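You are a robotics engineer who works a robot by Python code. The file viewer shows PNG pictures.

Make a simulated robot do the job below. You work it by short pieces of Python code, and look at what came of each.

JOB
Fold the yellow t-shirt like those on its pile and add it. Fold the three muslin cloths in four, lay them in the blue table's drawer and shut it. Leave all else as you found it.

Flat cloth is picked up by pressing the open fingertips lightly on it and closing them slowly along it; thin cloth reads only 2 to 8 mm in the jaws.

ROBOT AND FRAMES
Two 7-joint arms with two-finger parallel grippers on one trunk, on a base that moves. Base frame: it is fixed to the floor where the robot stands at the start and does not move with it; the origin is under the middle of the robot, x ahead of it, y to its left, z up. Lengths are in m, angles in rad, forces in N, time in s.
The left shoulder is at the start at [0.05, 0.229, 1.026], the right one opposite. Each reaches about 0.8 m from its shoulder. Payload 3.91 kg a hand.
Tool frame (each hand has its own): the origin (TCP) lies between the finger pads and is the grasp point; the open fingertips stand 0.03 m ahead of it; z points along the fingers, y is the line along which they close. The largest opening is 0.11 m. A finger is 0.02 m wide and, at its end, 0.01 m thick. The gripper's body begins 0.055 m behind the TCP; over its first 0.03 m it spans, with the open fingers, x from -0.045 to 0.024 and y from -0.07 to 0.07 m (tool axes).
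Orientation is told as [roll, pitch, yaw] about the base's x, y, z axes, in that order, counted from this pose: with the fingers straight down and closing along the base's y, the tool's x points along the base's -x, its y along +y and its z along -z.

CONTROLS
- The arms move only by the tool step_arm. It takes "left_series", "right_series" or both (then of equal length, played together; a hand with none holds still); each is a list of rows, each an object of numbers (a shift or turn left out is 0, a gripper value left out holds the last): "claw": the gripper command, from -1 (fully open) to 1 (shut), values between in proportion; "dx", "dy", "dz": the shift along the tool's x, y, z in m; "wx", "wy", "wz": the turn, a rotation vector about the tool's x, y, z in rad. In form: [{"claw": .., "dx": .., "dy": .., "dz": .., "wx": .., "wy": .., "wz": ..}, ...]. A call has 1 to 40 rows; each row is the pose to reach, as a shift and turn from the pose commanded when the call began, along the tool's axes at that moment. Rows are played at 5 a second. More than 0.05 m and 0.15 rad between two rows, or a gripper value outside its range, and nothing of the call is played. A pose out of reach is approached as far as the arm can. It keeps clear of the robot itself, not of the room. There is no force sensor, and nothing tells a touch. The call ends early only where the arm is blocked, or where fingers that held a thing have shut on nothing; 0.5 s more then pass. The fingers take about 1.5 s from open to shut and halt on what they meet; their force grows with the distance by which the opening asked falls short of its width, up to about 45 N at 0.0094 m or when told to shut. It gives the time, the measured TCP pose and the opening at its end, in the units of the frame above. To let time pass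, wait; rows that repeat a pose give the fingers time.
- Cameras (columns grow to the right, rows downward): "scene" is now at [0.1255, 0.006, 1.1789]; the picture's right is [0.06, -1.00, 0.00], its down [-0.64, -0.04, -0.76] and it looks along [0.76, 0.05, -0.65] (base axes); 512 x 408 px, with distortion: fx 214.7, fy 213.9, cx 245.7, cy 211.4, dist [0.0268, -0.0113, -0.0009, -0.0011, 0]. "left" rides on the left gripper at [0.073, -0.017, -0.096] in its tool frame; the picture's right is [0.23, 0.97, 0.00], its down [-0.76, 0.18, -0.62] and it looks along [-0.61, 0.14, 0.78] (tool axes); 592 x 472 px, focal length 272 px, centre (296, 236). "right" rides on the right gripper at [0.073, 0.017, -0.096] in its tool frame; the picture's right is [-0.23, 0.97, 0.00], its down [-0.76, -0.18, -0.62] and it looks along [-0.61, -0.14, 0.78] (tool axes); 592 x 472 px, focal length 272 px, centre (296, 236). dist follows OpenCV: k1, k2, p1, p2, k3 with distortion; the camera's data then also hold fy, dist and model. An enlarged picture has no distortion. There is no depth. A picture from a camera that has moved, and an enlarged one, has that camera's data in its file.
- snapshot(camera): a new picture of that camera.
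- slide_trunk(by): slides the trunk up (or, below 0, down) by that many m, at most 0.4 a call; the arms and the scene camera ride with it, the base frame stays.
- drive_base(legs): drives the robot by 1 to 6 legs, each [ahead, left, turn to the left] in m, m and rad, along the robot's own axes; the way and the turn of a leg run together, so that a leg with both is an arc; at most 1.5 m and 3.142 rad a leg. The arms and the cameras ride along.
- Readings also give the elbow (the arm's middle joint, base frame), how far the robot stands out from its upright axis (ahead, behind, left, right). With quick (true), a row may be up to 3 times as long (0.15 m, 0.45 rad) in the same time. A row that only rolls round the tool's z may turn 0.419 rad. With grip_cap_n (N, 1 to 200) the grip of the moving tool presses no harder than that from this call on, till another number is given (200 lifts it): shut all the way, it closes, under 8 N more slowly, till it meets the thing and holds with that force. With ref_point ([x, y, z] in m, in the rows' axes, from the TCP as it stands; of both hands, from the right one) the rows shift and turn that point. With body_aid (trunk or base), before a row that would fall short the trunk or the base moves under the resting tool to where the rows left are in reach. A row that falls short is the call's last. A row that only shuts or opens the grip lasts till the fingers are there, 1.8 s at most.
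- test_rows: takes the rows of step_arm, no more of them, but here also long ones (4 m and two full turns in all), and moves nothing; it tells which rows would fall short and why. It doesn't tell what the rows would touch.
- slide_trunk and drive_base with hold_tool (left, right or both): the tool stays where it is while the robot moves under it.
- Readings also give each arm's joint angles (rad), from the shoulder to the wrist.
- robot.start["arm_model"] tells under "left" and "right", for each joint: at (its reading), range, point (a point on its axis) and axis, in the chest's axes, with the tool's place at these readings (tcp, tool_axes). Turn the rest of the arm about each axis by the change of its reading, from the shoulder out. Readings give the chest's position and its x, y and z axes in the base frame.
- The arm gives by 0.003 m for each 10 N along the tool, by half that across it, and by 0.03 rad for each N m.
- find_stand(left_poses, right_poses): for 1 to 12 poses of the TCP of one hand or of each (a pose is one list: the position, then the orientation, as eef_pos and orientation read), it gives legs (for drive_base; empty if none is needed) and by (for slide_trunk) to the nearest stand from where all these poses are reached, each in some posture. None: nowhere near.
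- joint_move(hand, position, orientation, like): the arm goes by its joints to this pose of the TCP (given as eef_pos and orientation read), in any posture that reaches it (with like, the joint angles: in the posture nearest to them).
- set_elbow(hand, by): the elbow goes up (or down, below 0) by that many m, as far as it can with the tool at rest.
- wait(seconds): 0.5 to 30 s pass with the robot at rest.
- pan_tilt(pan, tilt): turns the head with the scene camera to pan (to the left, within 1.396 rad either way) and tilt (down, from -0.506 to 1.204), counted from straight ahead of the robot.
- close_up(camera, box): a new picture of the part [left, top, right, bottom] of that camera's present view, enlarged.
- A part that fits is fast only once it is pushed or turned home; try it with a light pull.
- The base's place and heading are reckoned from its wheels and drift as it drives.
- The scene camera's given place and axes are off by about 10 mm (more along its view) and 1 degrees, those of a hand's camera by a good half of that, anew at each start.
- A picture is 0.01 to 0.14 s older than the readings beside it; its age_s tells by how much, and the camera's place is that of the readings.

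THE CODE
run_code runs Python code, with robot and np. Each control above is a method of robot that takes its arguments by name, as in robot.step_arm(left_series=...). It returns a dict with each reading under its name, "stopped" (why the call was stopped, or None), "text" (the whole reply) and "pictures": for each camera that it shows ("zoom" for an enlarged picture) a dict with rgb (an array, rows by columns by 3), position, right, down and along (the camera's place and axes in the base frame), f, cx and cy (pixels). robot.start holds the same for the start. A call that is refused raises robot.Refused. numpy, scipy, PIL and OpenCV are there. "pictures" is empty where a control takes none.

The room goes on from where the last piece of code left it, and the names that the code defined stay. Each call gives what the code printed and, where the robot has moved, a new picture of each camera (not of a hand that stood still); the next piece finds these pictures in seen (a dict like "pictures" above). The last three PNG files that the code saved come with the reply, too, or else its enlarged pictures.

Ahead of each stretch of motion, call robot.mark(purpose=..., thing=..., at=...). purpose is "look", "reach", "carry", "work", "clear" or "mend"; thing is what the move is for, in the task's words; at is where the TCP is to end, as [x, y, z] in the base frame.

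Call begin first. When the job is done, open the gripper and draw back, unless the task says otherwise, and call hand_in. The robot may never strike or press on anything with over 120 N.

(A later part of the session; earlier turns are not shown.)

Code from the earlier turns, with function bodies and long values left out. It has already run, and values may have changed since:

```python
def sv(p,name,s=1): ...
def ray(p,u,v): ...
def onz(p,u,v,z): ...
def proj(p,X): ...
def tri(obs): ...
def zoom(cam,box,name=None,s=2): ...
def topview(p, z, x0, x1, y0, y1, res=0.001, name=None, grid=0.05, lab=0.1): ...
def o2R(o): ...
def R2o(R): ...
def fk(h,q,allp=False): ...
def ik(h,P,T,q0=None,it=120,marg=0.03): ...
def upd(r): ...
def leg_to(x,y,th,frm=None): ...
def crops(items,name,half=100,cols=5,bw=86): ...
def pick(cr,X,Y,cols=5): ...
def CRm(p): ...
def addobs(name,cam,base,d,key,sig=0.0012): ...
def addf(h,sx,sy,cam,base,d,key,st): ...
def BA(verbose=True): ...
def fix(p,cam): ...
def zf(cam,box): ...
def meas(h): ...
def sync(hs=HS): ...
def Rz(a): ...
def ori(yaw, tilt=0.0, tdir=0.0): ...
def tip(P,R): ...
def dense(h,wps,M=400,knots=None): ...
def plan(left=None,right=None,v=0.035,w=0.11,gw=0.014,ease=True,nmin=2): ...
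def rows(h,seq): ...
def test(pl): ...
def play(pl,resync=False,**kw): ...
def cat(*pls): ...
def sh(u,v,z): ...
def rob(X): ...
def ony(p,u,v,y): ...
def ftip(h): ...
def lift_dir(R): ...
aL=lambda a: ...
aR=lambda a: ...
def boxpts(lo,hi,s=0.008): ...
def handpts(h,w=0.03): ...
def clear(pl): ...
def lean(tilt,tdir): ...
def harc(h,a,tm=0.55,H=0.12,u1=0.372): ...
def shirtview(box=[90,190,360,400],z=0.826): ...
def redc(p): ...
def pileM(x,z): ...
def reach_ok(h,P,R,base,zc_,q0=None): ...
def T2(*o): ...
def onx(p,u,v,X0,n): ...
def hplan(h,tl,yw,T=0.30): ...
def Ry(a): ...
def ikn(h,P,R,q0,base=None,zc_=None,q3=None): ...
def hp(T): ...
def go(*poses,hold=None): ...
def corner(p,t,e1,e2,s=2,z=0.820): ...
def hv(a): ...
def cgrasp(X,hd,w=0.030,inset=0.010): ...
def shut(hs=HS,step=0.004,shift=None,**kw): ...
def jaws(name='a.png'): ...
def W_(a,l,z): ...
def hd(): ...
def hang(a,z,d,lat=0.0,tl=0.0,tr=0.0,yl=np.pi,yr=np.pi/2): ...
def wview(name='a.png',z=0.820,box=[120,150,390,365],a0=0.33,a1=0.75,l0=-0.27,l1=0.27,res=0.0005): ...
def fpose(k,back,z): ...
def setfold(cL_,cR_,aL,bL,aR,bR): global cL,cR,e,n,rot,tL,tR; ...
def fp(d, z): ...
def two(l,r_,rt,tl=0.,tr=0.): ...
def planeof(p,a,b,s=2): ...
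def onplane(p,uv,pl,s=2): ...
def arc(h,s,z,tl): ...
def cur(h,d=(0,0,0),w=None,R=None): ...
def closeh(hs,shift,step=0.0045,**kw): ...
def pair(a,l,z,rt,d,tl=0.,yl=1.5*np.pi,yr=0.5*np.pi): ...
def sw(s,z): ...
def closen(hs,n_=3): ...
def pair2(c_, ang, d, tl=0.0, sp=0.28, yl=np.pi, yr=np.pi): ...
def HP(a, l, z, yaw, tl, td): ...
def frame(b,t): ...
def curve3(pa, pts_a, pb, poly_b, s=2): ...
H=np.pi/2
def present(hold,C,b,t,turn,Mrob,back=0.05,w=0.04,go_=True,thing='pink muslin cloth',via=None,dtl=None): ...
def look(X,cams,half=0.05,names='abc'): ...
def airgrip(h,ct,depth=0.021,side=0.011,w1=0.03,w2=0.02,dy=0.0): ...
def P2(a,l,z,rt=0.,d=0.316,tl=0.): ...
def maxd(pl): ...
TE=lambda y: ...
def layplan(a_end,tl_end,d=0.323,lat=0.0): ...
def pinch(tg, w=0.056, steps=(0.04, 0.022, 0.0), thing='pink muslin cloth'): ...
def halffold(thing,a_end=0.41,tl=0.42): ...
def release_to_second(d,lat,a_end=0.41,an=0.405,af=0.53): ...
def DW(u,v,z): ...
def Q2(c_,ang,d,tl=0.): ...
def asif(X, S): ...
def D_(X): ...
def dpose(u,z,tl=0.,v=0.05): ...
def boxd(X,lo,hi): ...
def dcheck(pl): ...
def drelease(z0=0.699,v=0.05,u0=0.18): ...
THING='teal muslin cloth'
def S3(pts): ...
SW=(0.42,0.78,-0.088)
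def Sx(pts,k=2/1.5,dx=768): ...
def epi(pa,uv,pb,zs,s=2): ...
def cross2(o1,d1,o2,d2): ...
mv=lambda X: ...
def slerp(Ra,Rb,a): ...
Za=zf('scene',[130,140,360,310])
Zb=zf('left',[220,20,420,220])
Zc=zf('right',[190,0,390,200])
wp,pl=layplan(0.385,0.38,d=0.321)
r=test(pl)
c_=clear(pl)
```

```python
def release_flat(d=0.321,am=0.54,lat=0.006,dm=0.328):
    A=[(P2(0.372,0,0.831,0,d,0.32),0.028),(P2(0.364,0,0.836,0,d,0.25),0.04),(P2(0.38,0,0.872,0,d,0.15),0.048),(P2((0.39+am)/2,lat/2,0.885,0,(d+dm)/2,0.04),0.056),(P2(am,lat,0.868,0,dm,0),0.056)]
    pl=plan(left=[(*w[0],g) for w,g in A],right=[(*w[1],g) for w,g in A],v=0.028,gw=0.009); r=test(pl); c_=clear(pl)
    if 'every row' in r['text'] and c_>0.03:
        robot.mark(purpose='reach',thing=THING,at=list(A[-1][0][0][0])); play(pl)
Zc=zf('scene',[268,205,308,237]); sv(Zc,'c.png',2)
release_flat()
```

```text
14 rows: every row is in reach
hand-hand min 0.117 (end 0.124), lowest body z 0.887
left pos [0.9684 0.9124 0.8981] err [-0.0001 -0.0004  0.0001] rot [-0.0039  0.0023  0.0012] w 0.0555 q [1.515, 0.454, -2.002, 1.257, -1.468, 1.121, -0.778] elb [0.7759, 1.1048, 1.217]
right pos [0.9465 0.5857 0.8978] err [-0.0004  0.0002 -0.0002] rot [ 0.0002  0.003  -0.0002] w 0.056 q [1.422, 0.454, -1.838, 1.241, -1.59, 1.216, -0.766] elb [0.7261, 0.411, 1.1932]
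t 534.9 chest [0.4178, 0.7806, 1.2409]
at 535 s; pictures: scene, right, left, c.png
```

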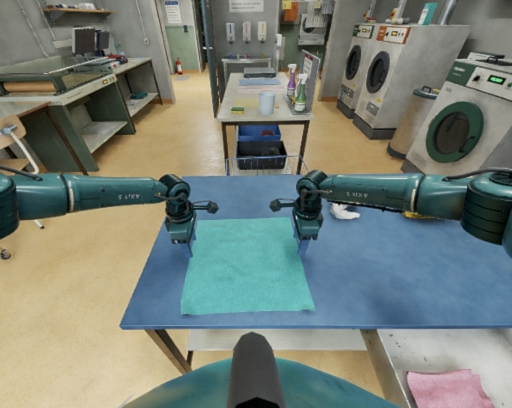

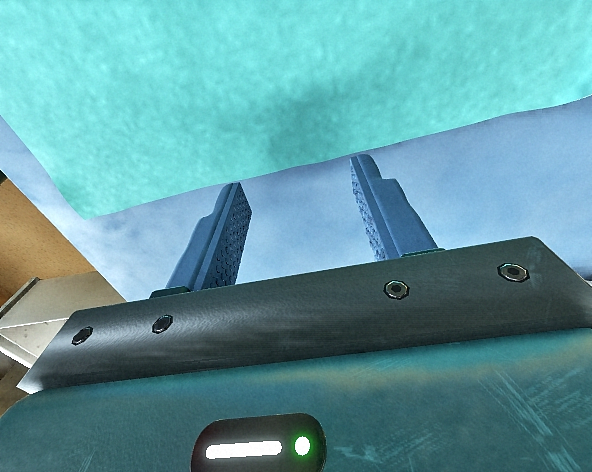

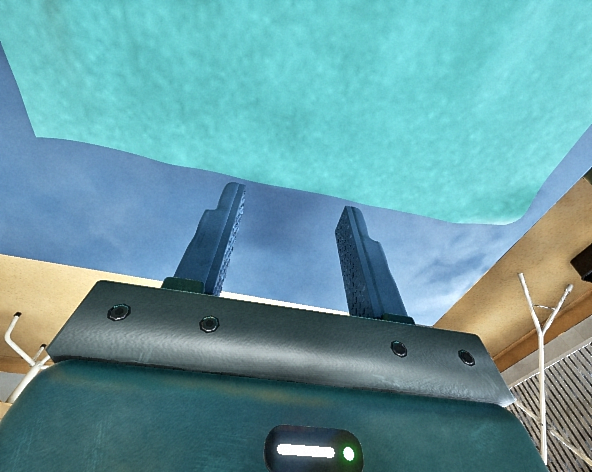

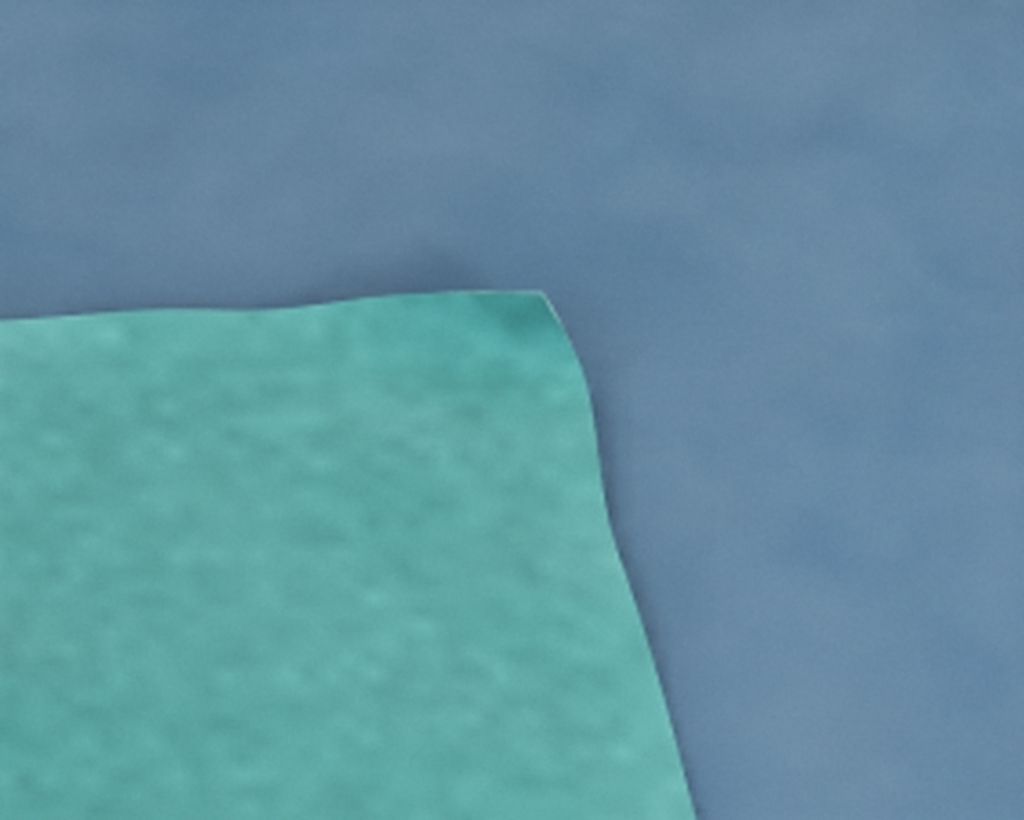

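```python
Z=wview(box=[120,170,380,378],a0=0.32,a1=0.78)
Zl=fix(robot.snapshot(camera='left')['pictures']['left'],'left'); Zr=fix(robot.snapshot(camera='right')['pictures']['right'],'right')
sv(np.hstack([Zl['rgb'],Zr['rgb']]),'c.png',1.3)
```

```text
at 535 s; pictures: b.png, a.png, c.png
```

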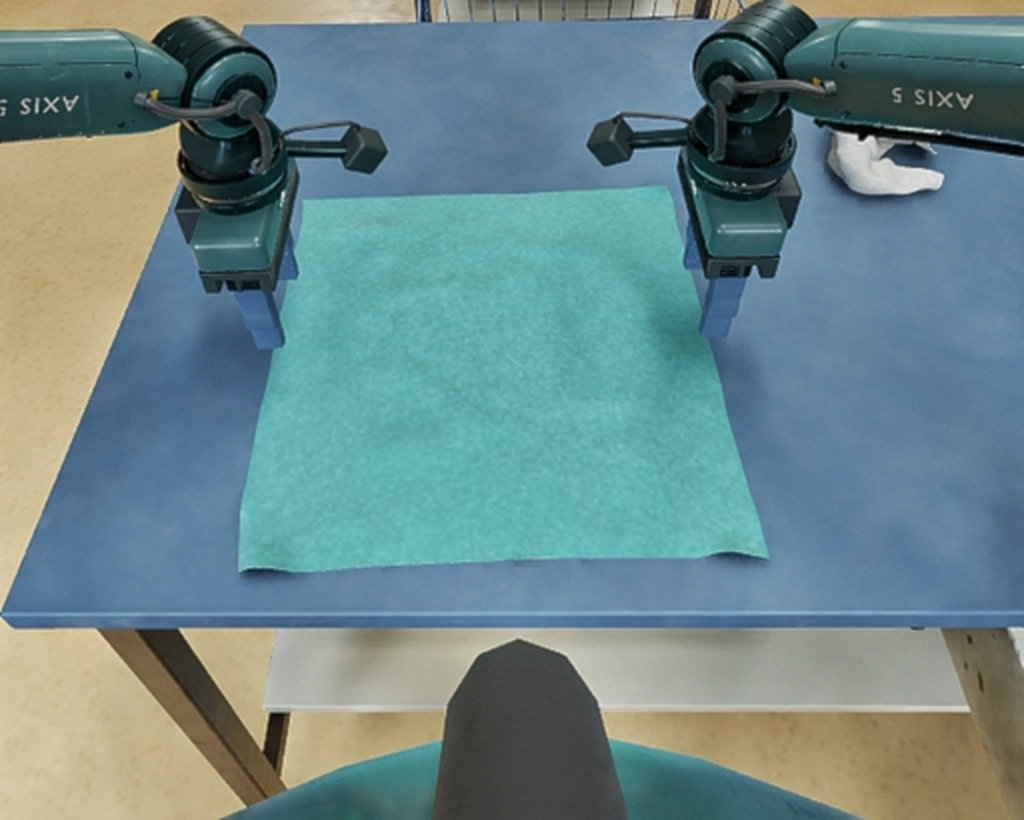

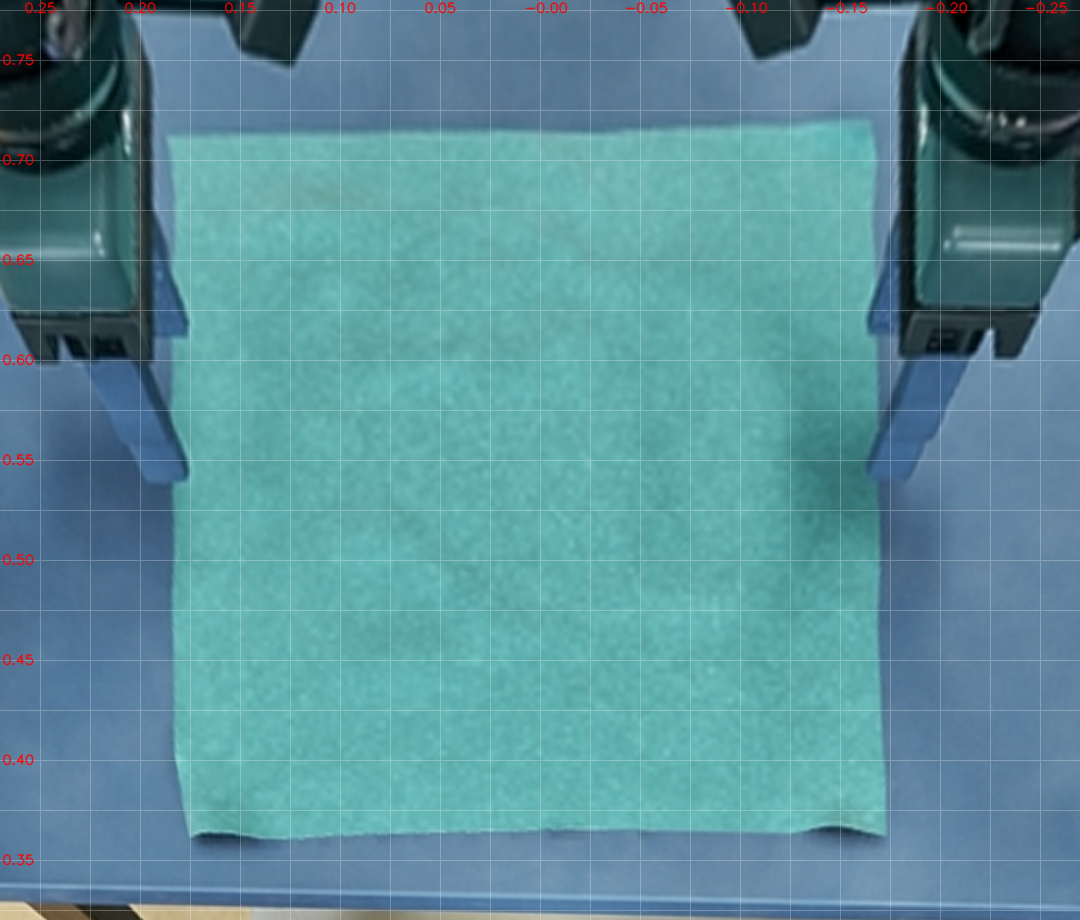

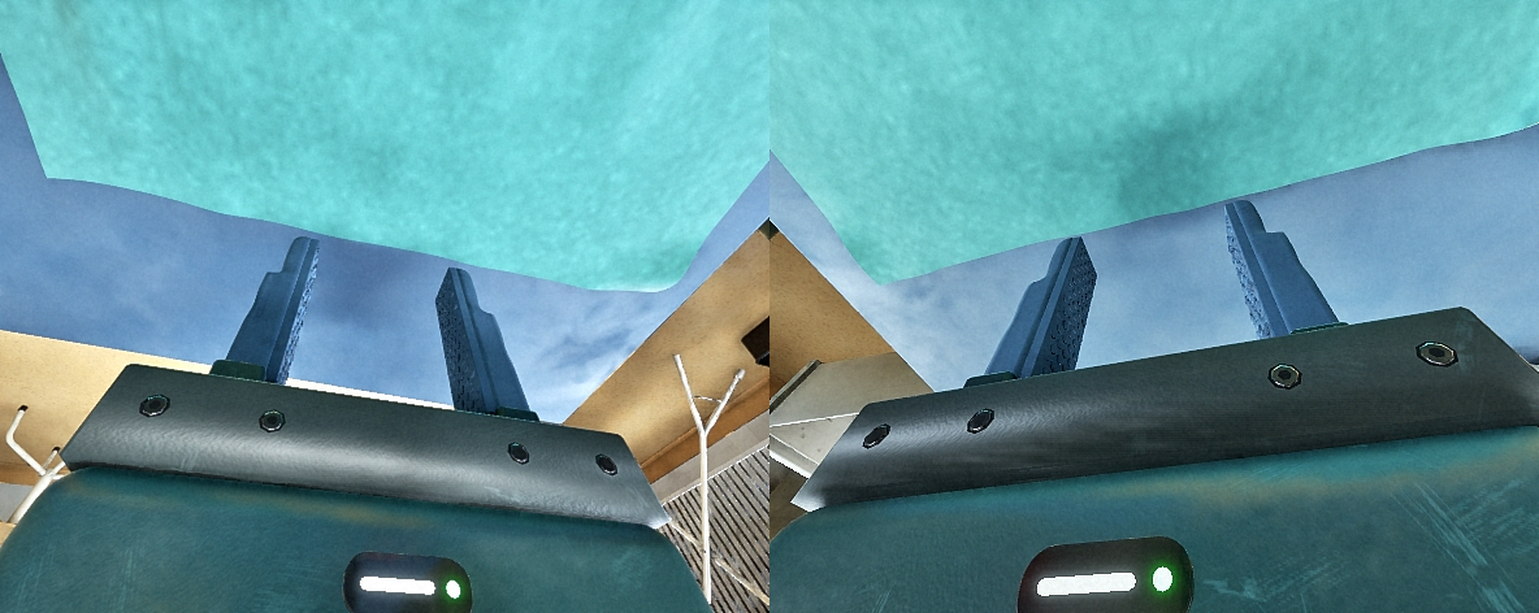

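```python
for u,v in [(36,137),(245,180),(296,190),(345,201),(522,219)]: print('L',rob(onz(Zl,u,v,0.8195)))
for u,v in [(85,218),(240,180),(296,167),(355,153),(591,96)]: print('R',rob(onz(Zr,u,v,0.8195)))
```

```text
L [0.7098 0.1859 0.8195]
L [0.5726 0.1849 0.8195]
L [0.5345 0.1842 0.8195]
L [0.4955 0.1846 0.8195]
L [0.3502 0.1671 0.8195]
R [ 0.3621 -0.1705  0.8195]
R [ 0.4942 -0.1676  0.8195]
R [ 0.5355 -0.1673  0.8195]
R [ 0.5762 -0.1667  0.8195]
R [ 0.714  -0.1642  0.8195]
at 535 s; pictures: none, as the robot has not moved
```

```python
rt=0.01
pinch({'left':(W_(0.536,0.172,0.8183),ori(hd()+H+rt)),'right':(W_(0.539,-0.1555,0.8175),ori(hd()-H+rt))},thing=THING)
```

```text
6 rows: every row is in reach
hand-hand min 0.124 (end 0.124), lowest body z 0.903
left pos [0.9647 0.9148 0.85  ] err [ 0.     -0.0003  0.0017] rot [-0.004   0.0002  0.0022] w 0.0555 q [1.417, 0.421, -2.016, 1.176, -1.501, 1.047, -0.789] elb [0.7759, 1.0959, 1.188]
right pos [0.9458 0.588  0.8482] err [-0.0003 -0.0001  0.0007] rot [ 0.0001  0.002  -0.0032] w 0.056 q [1.328, 0.4, -1.854, 1.133, -1.621, 1.14, -0.805] elb [0.7273, 0.4261, 1.165]
t 536.4 chest [0.4174, 0.7805, 1.241]
left pos [0.965  0.9141 0.85  ] err [ 0.0003 -0.001   0.0017] rot [-0.0051 -0.0017 -0.0018] w 0.0022 q [1.417, 0.421, -2.014, 1.175, -1.503, 1.045, -0.792] elb [0.7759, 1.0959, 1.188]
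right pos [0.9458 0.5879 0.8482] err [-0.0003 -0.0002  0.0007] rot [-0.0001 -0.002  -0.0012] w 0.0022 q [1.328, 0.401, -1.854, 1.138, -1.625, 1.136, -0.801] elb [0.7273, 0.4261, 1.165]
t 542.8 chest [0.4173, 0.7805, 1.2409]
at 543 s; pictures: scene, right, left, a.png
```

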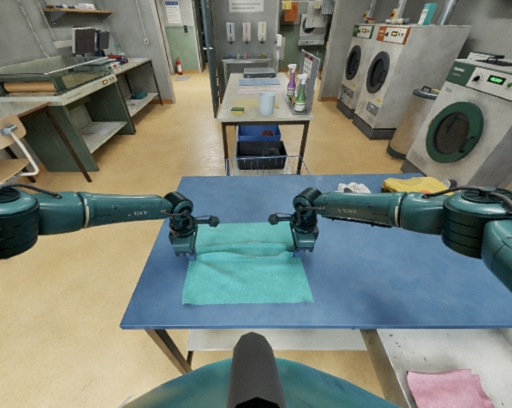

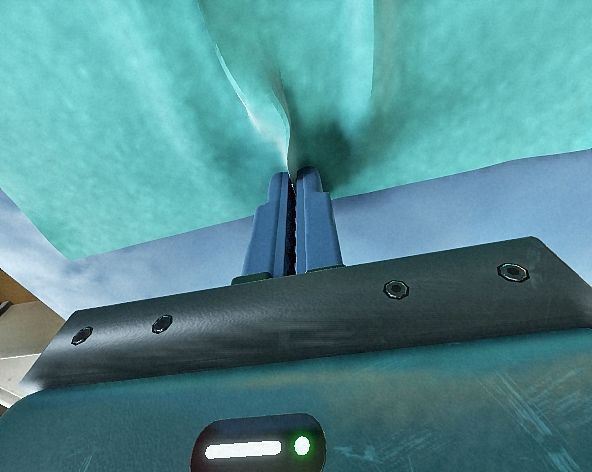

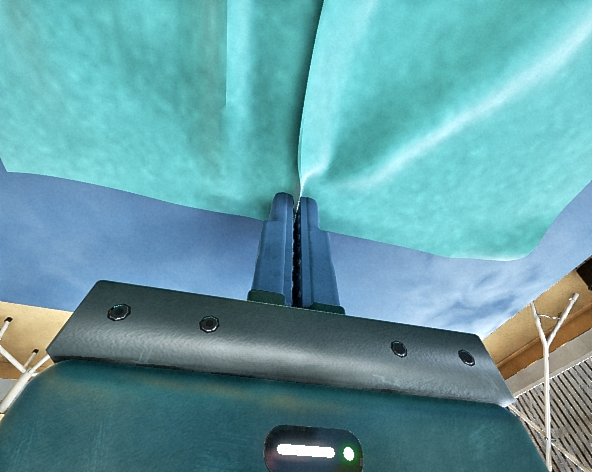

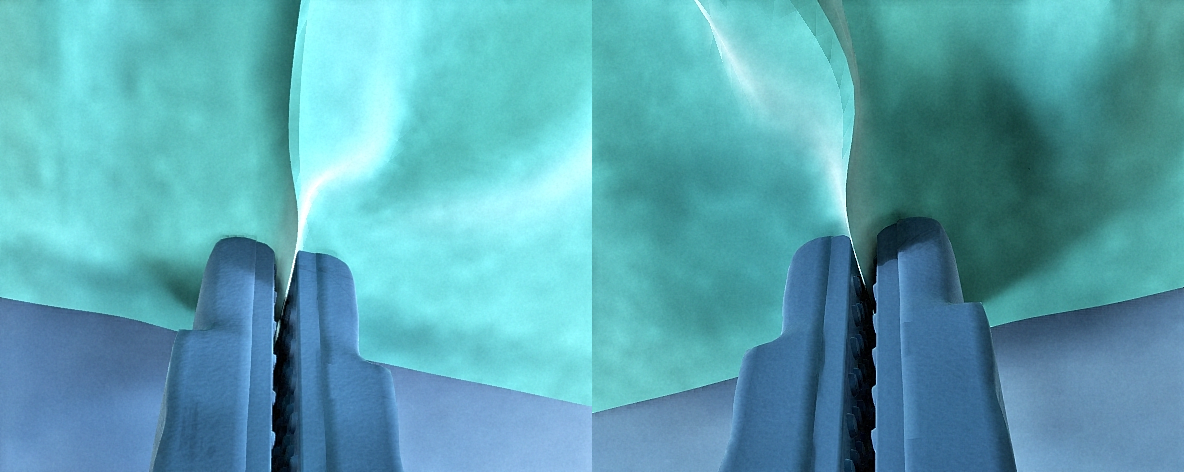

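```python
d_,l_=halffold(THING); print(d_,l_)
```

```text
10 rows: every row is in reach
left pos [1.0164 0.9114 1.0424] err [-0.0002 -0.0007  0.0004] rot [-0.0018  0.0031  0.0005] w 0.0022 q [1.744, 0.435, -1.909, 1.159, -1.347, 1.356, -0.883] elb [0.776, 1.0991, 1.28]
right pos [0.9955 0.5846 1.0419] err [-0.0004  0.0003 -0.0001] rot [0.0001 0.002  0.002 ] w 0.0022 q [1.651, 0.414, -1.74, 1.136, -1.48, 1.44, -0.864] elb [0.7349, 0.4221, 1.257]
t 545.4 chest [0.4177, 0.7804, 1.2373]
14 rows: every row is in reach
left pos [0.8266 0.9244 0.861 ] err [-0.0002 -0.0003  0.0006] rot [0.0002 0.003  0.0012] w 0.0022 q [1.478, 0.71, -2.224, 2.08, -2.525, 1.045, 0.222] elb [0.7391, 1.1779, 1.2029]
right pos [0.8044 0.5975 0.8605] err [-0.0007  0.0006  0.0001] rot [-0.0001 -0.002  -0.0002] w 0.0022 q [1.328, 0.728, -2.04, 2.068, -2.539, 1.141, 0.126] elb [0.6721, 0.3399, 1.171]
t 548.7 chest [0.4177, 0.7804, 1.2378]
0.3285137401697828 0.008249999999999966
at 549 s; pictures: scene, right, left
```

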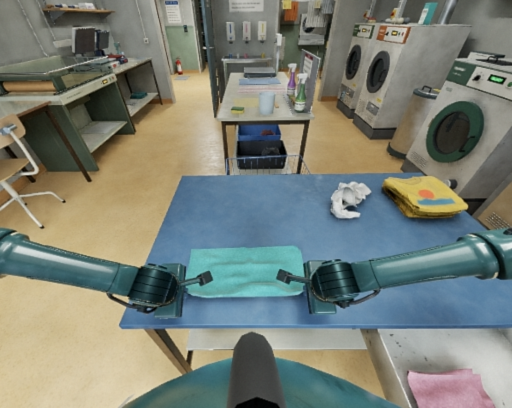

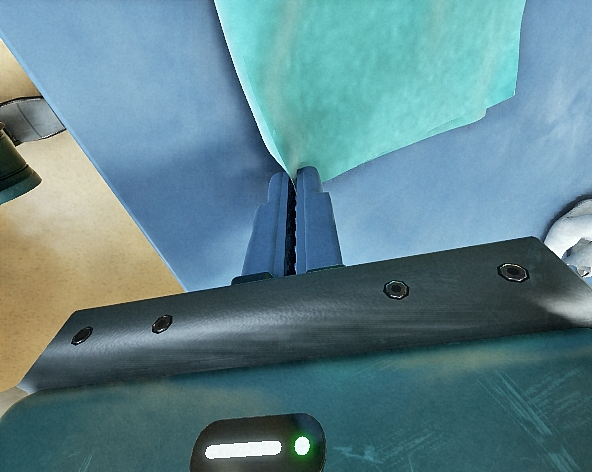

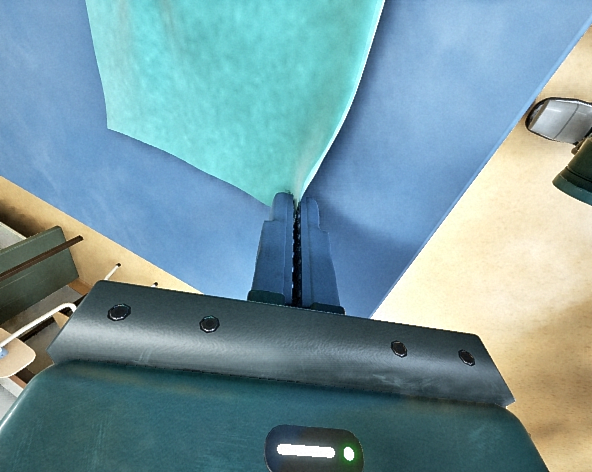

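```python
Z=wview(box=[150,215,355,345],a0=0.33,a1=0.66)
```

```text
at 549 s; pictures: b.png, a.png
```

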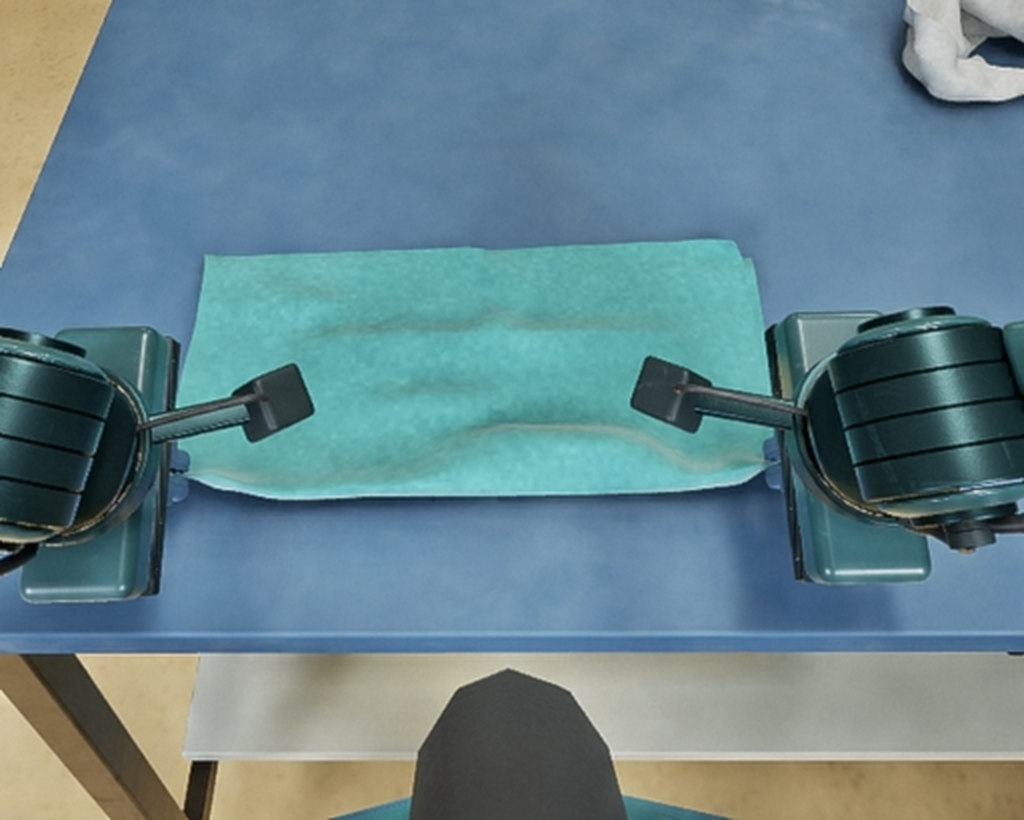

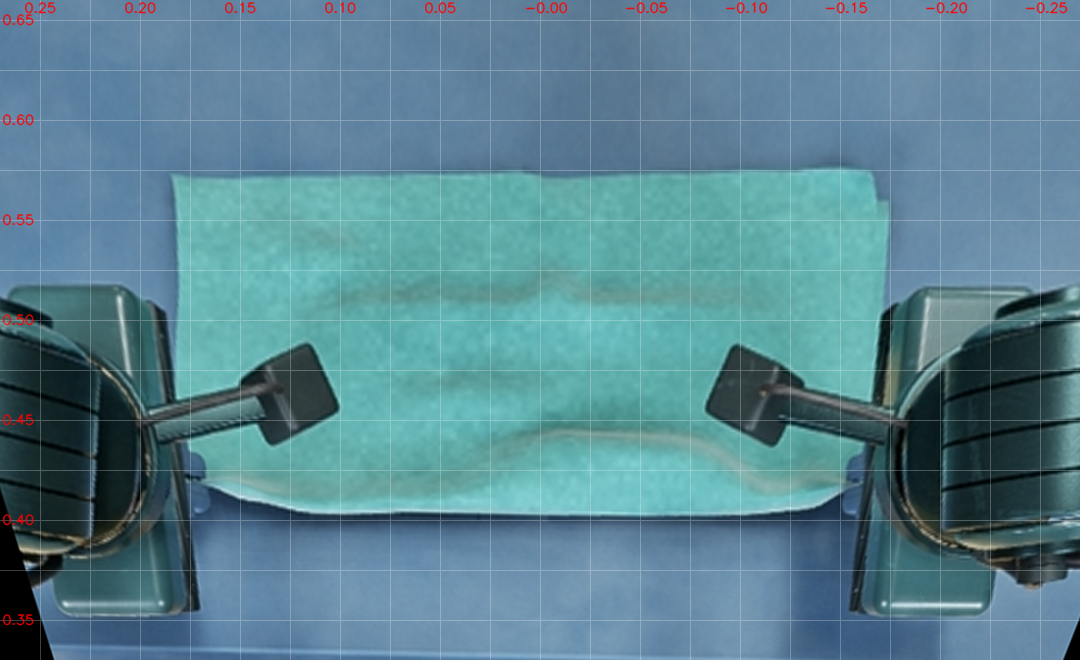

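```python
pl,ok,at_=release_to_second(d_,l_)
if ok:
    robot.mark(purpose='reach',thing=THING,at=list(at_)); play(pl)
```

```text
20 rows: every row is in reach
hand-hand min 0.029 (end 0.050), lowest body z 0.883
left pos [0.8128 0.7601 0.9054] err [-0.0004 -0.0009  0.0004] rot [-0.0002 -0.003  -0.004 ] w 0.0548 q [1.607, 0.185, -2.075, 1.695, -1.599, 1.073, -1.635] elb [0.793, 1.024, 1.2391]
right pos [0.9527 0.7522 0.9051] err [-0.0002  0.0005  0.0001] rot [ 0.0004  0.006  -0.0016] w 0.0548 q [1.372, 0.024, -1.742, 0.956, -1.63, 1.318, 0.955] elb [0.7561, 0.5402, 1.172]
t 553.2 chest [0.4177, 0.7804, 1.2371]
at 553 s; pictures: scene, right, left
```

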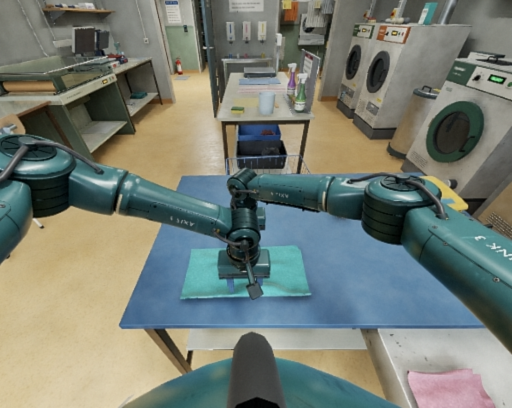

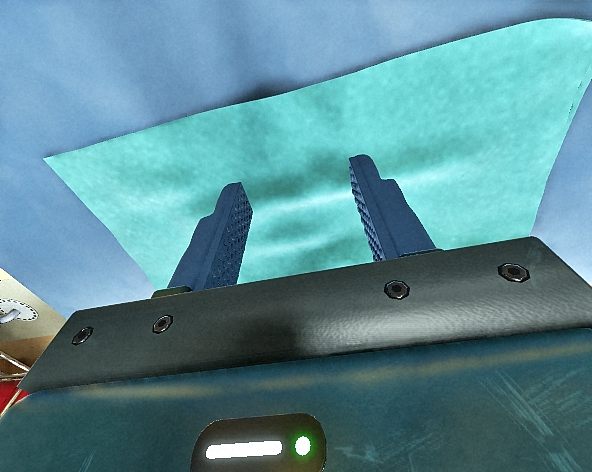

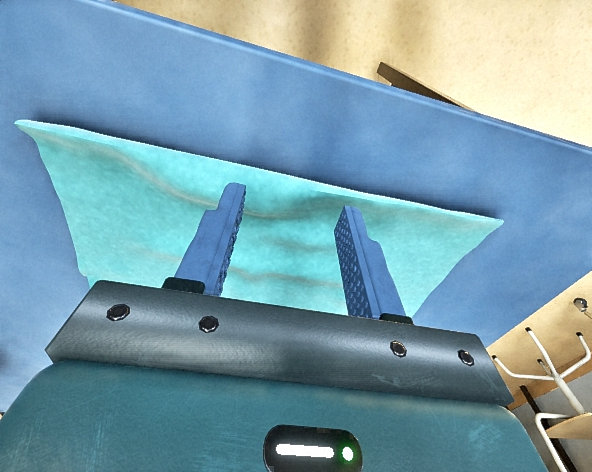

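```python
Z=wview(box=[150,215,355,345],a0=0.33,a1=0.66)
Zl=fix(robot.snapshot(camera='left')['pictures']['left'],'left'); Zr=fix(robot.snapshot(camera='right')['pictures']['right'],'right')
sv(np.hstack([Zl['rgb'],Zr['rgb']]),'c.png',1.5)
```

```text
at 553 s; pictures: b.png, a.png, c.png
```

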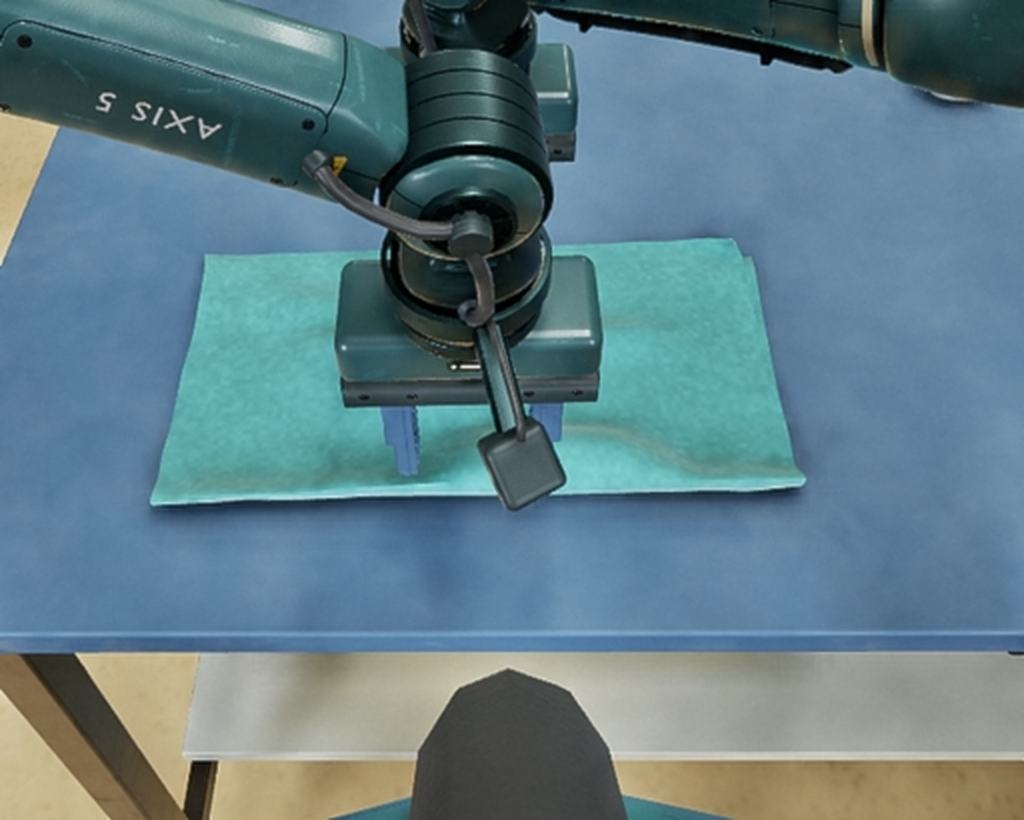

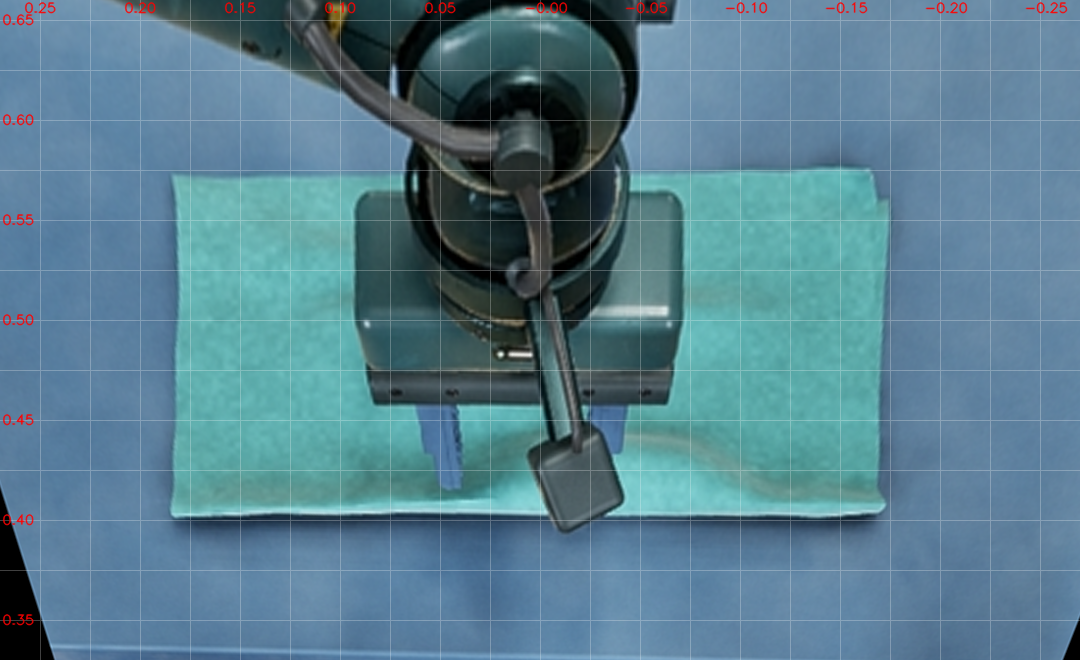

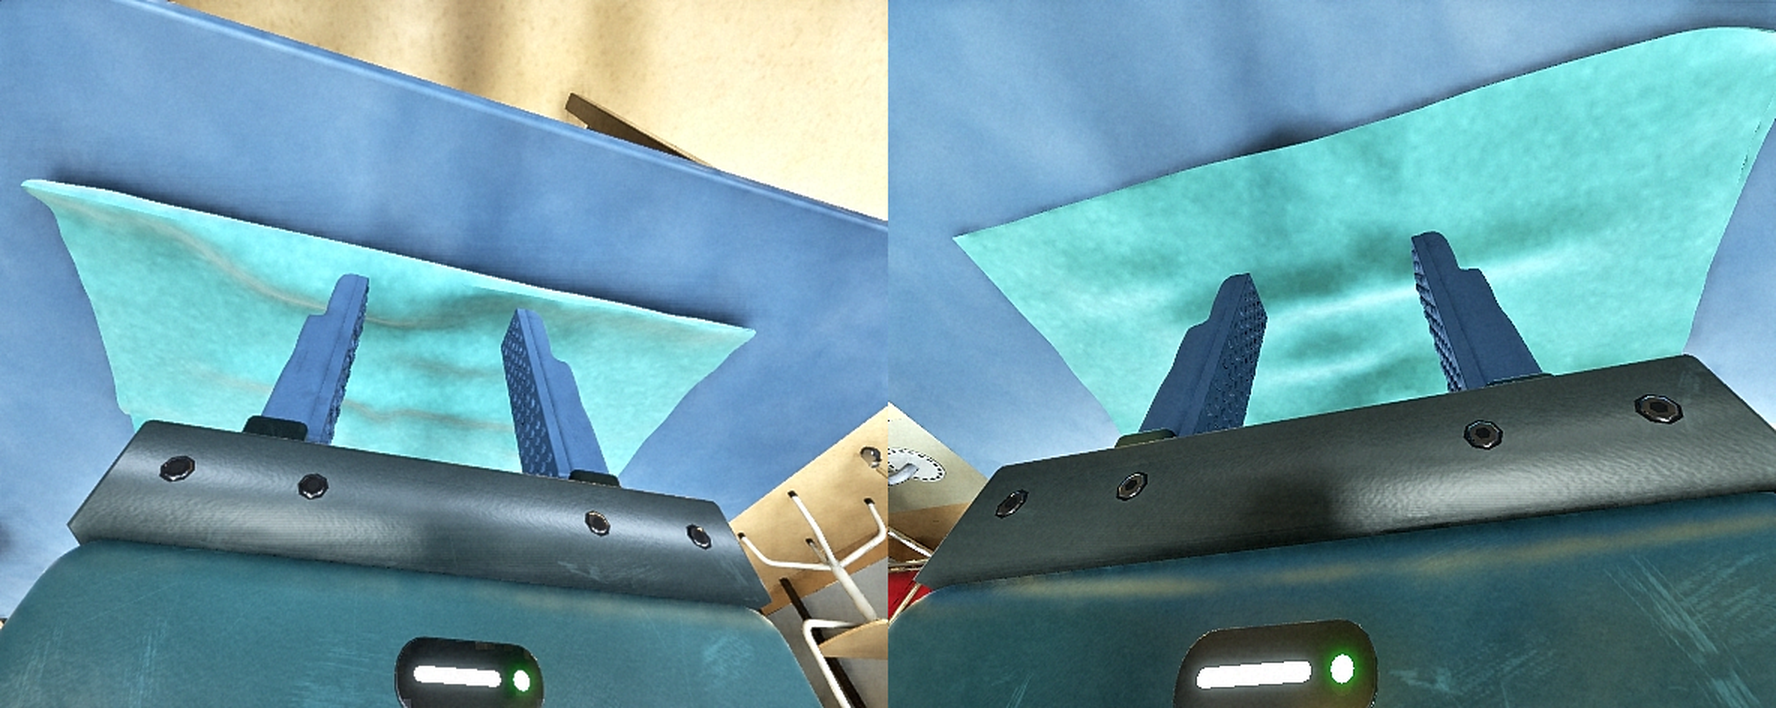

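```python
for u,v in [(16,122),(245,164),(296,178),(345,189),(502,220)]: print('L',rob(onz(Zl,u,v,0.826)))
for u,v in [(44,158),(240,102),(296,89),(355,71),(570,19)]: print('R',rob(onz(Zr,u,v,0.821)))
zl=zf('left',[200,130,390,282]); zr=zf('right',[200,40,390,192]); sv(zl,'a.png',2); sv(zr,'b.png',2)
print(rob(tri([(Zl,16,122),(Z,804/2,482/2)])[0]),rob(tri([(Zl,502,220),(Z,151/2,502/2)])[0]))
```

```text
L [ 0.402  -0.1731  0.826 ]
L [ 0.3965 -0.0271  0.826 ]
L [0.3988 0.0103 0.826 ]
L [0.3991 0.048  0.826 ]
L [0.3965 0.1813 0.826 ]
R [0.5704 0.1834 0.821 ]
R [0.5719 0.0374 0.821 ]
R [0.5708 0.0022 0.821 ]
R [ 0.5718 -0.0332  0.821 ]
R [ 0.5687 -0.1452  0.821 ]
[ 0.3992 -0.1678  0.832 ] [0.3977 0.181  0.827 ]
at 553 s; pictures: a.png, b.png
```

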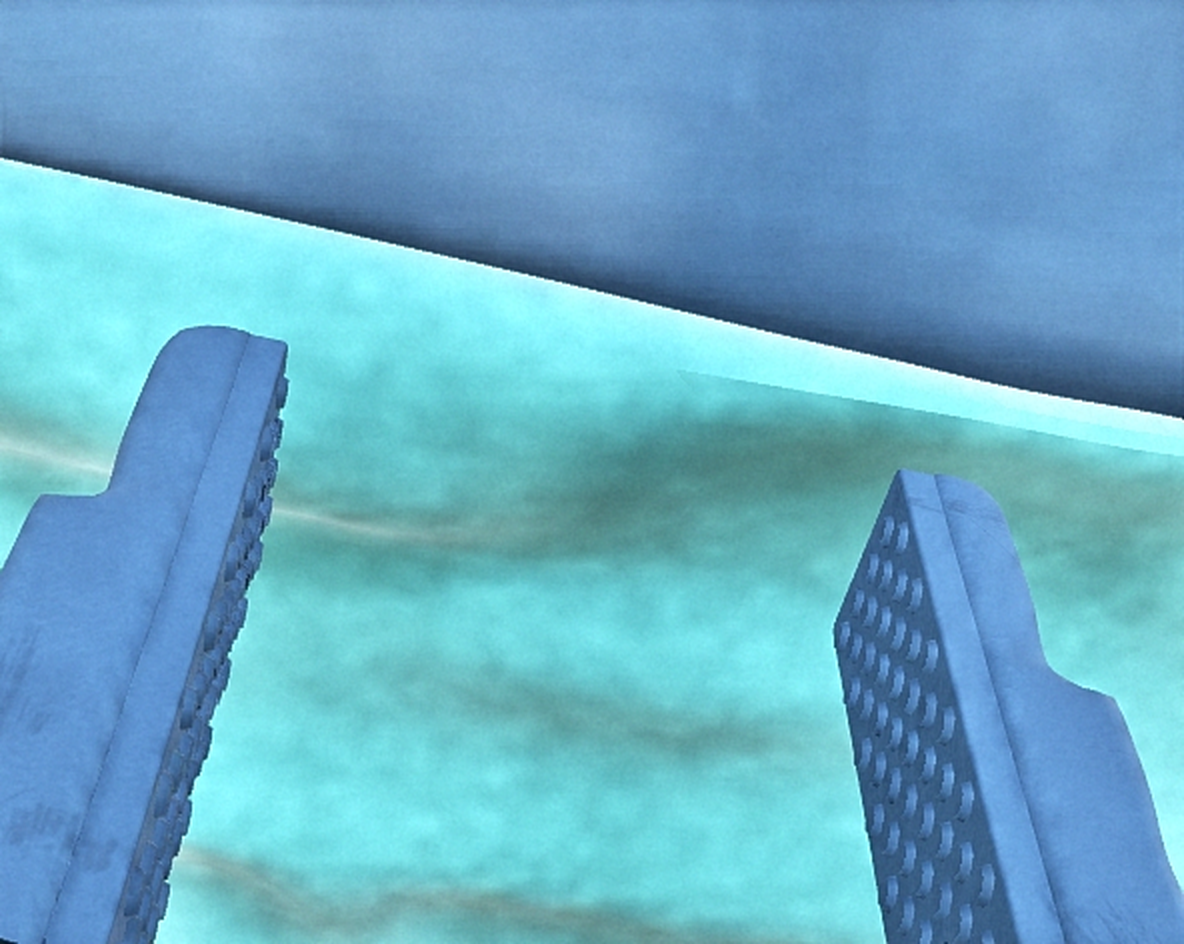

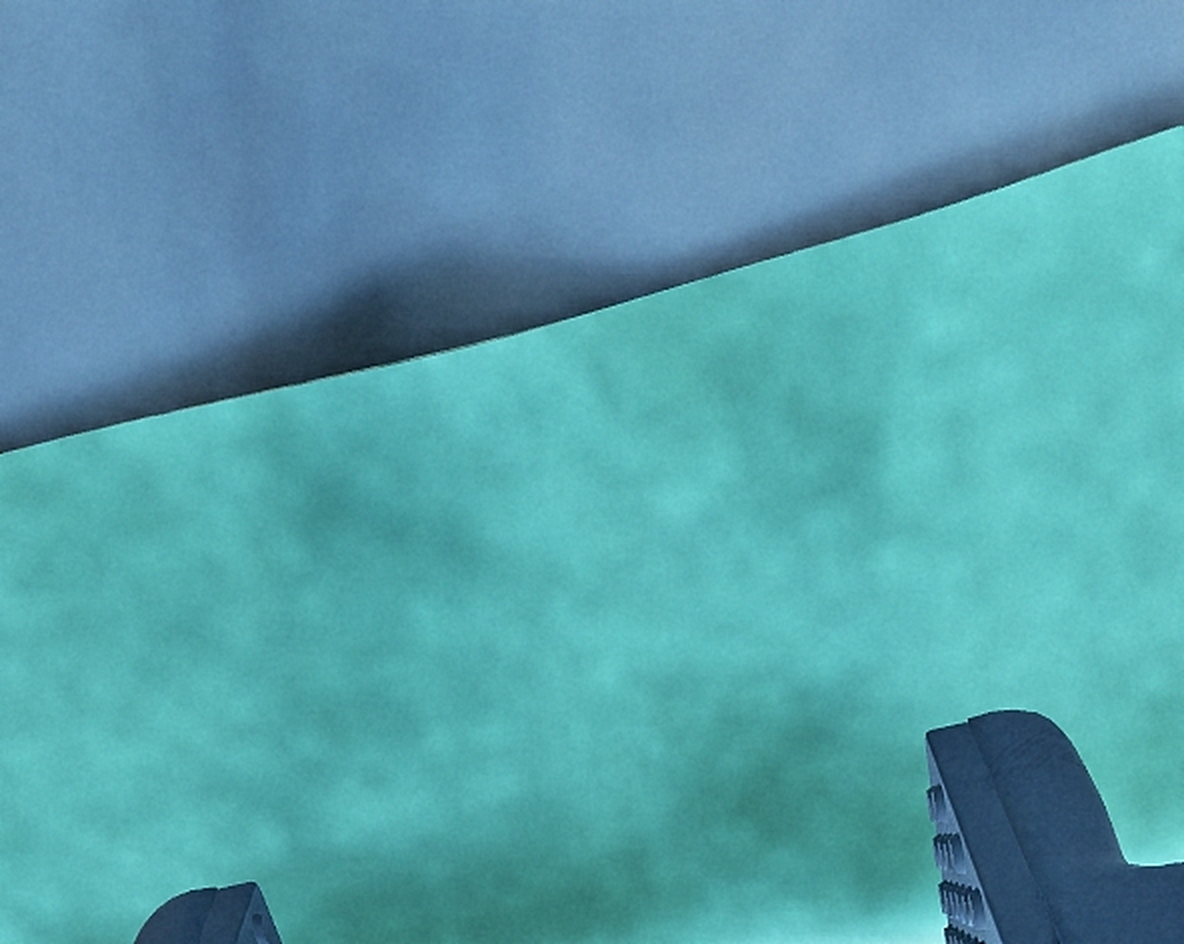

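```python
rt=0.005
pinch({'left':(W_(0.411,0.0065,0.8192),ori(hd()+rt)),'right':(W_(0.544,0.007,0.8182),ori(hd()-np.pi+rt))},thing=THING)
```

```text
6 rows: every row is in reach
hand-hand min 0.043 (end 0.043), lowest body z 0.903
left pos [0.8285 0.7572 0.8502] err [-0.0005 -0.001   0.001 ] rot [-0.0001 -0.002  -0.002 ] w 0.0548 q [1.485, 0.134, -2.117, 1.525, -1.644, 1.012, -1.7] elb [0.792, 1.0089, 1.1999]
right pos [0.9614 0.7503 0.8489] err [-0.0004  0.0004  0.0007] rot [-0.0001 -0.002  -0.0016] w 0.0548 q [1.265, -0.058, -1.766, 0.747, -1.658, 1.229, 0.845] elb [0.7469, 0.566, 1.1409]
t 554.8 chest [0.4174, 0.7804, 1.2372]
left pos [0.8284 0.757  0.8502] err [-0.0006 -0.0012  0.001 ] rot [-0.0001 -0.002  -0.004 ] w 0.0025 q [1.485, 0.134, -2.115, 1.525, -1.644, 1.012, -1.702] elb [0.792, 1.0089, 1.1999]
right pos [0.9612 0.75   0.8488] err [-0.0006  0.0001  0.0006] rot [-0.002   0.0001 -0.0016] w 0.008 q [1.265, -0.059, -1.766, 0.742, -1.656, 1.232, 0.841] elb [0.7469, 0.567, 1.141]
t 557.2 chest [0.4173, 0.7805, 1.2372]
at 557 s; pictures: scene, right, left, a.png
```

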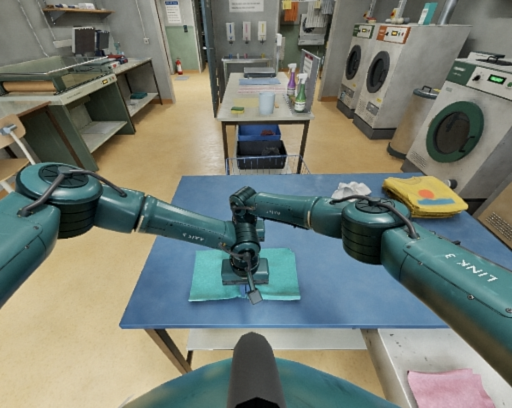

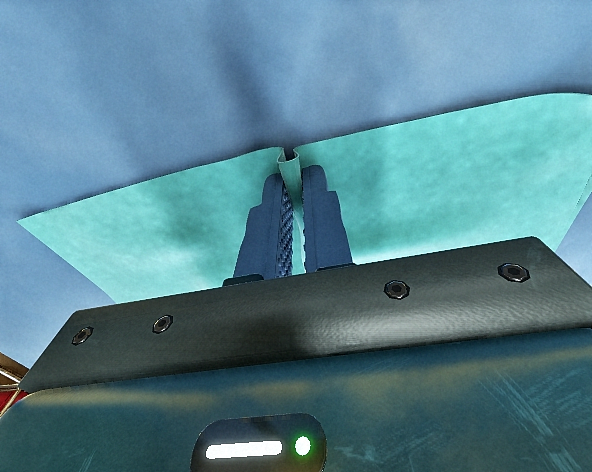

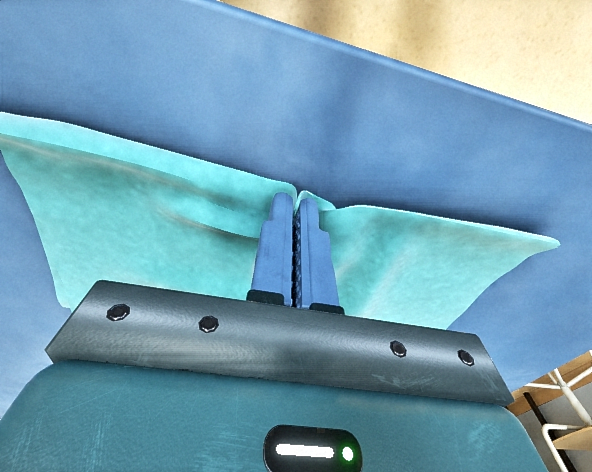

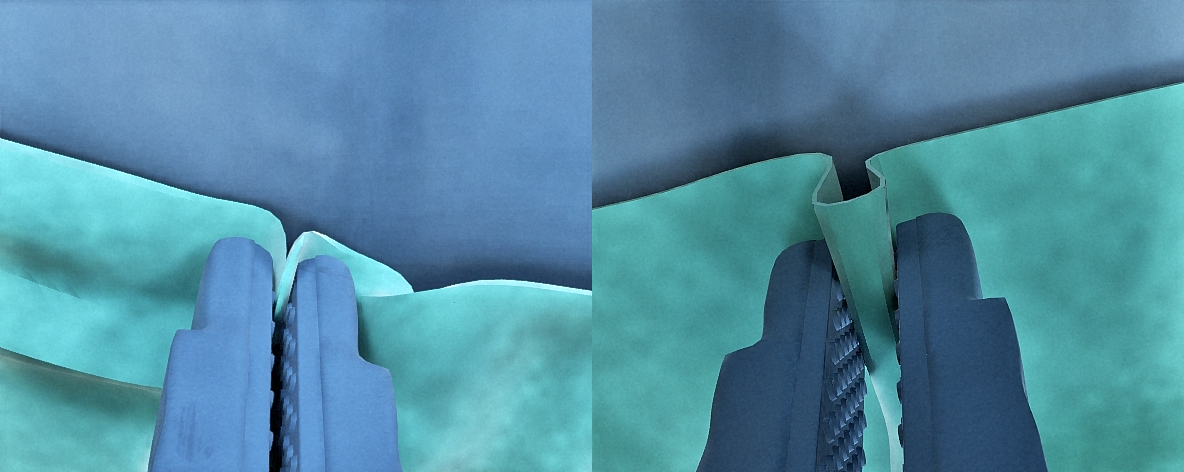

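```python
r=robot.snapshot(camera='right'); print(r['text'][:1500])
zr=zf('right',[245,130,345,210]); sv(zr,'a.png',2)
zl=zf('left',[250,165,350,245]); sv(zl,'b.png',2)
Z=zf('scene',[175,235,315,320]); sv(Z,'c.png',2)
```

```text
taken
at 557 s; pictures: a.png, b.png, c.png
```

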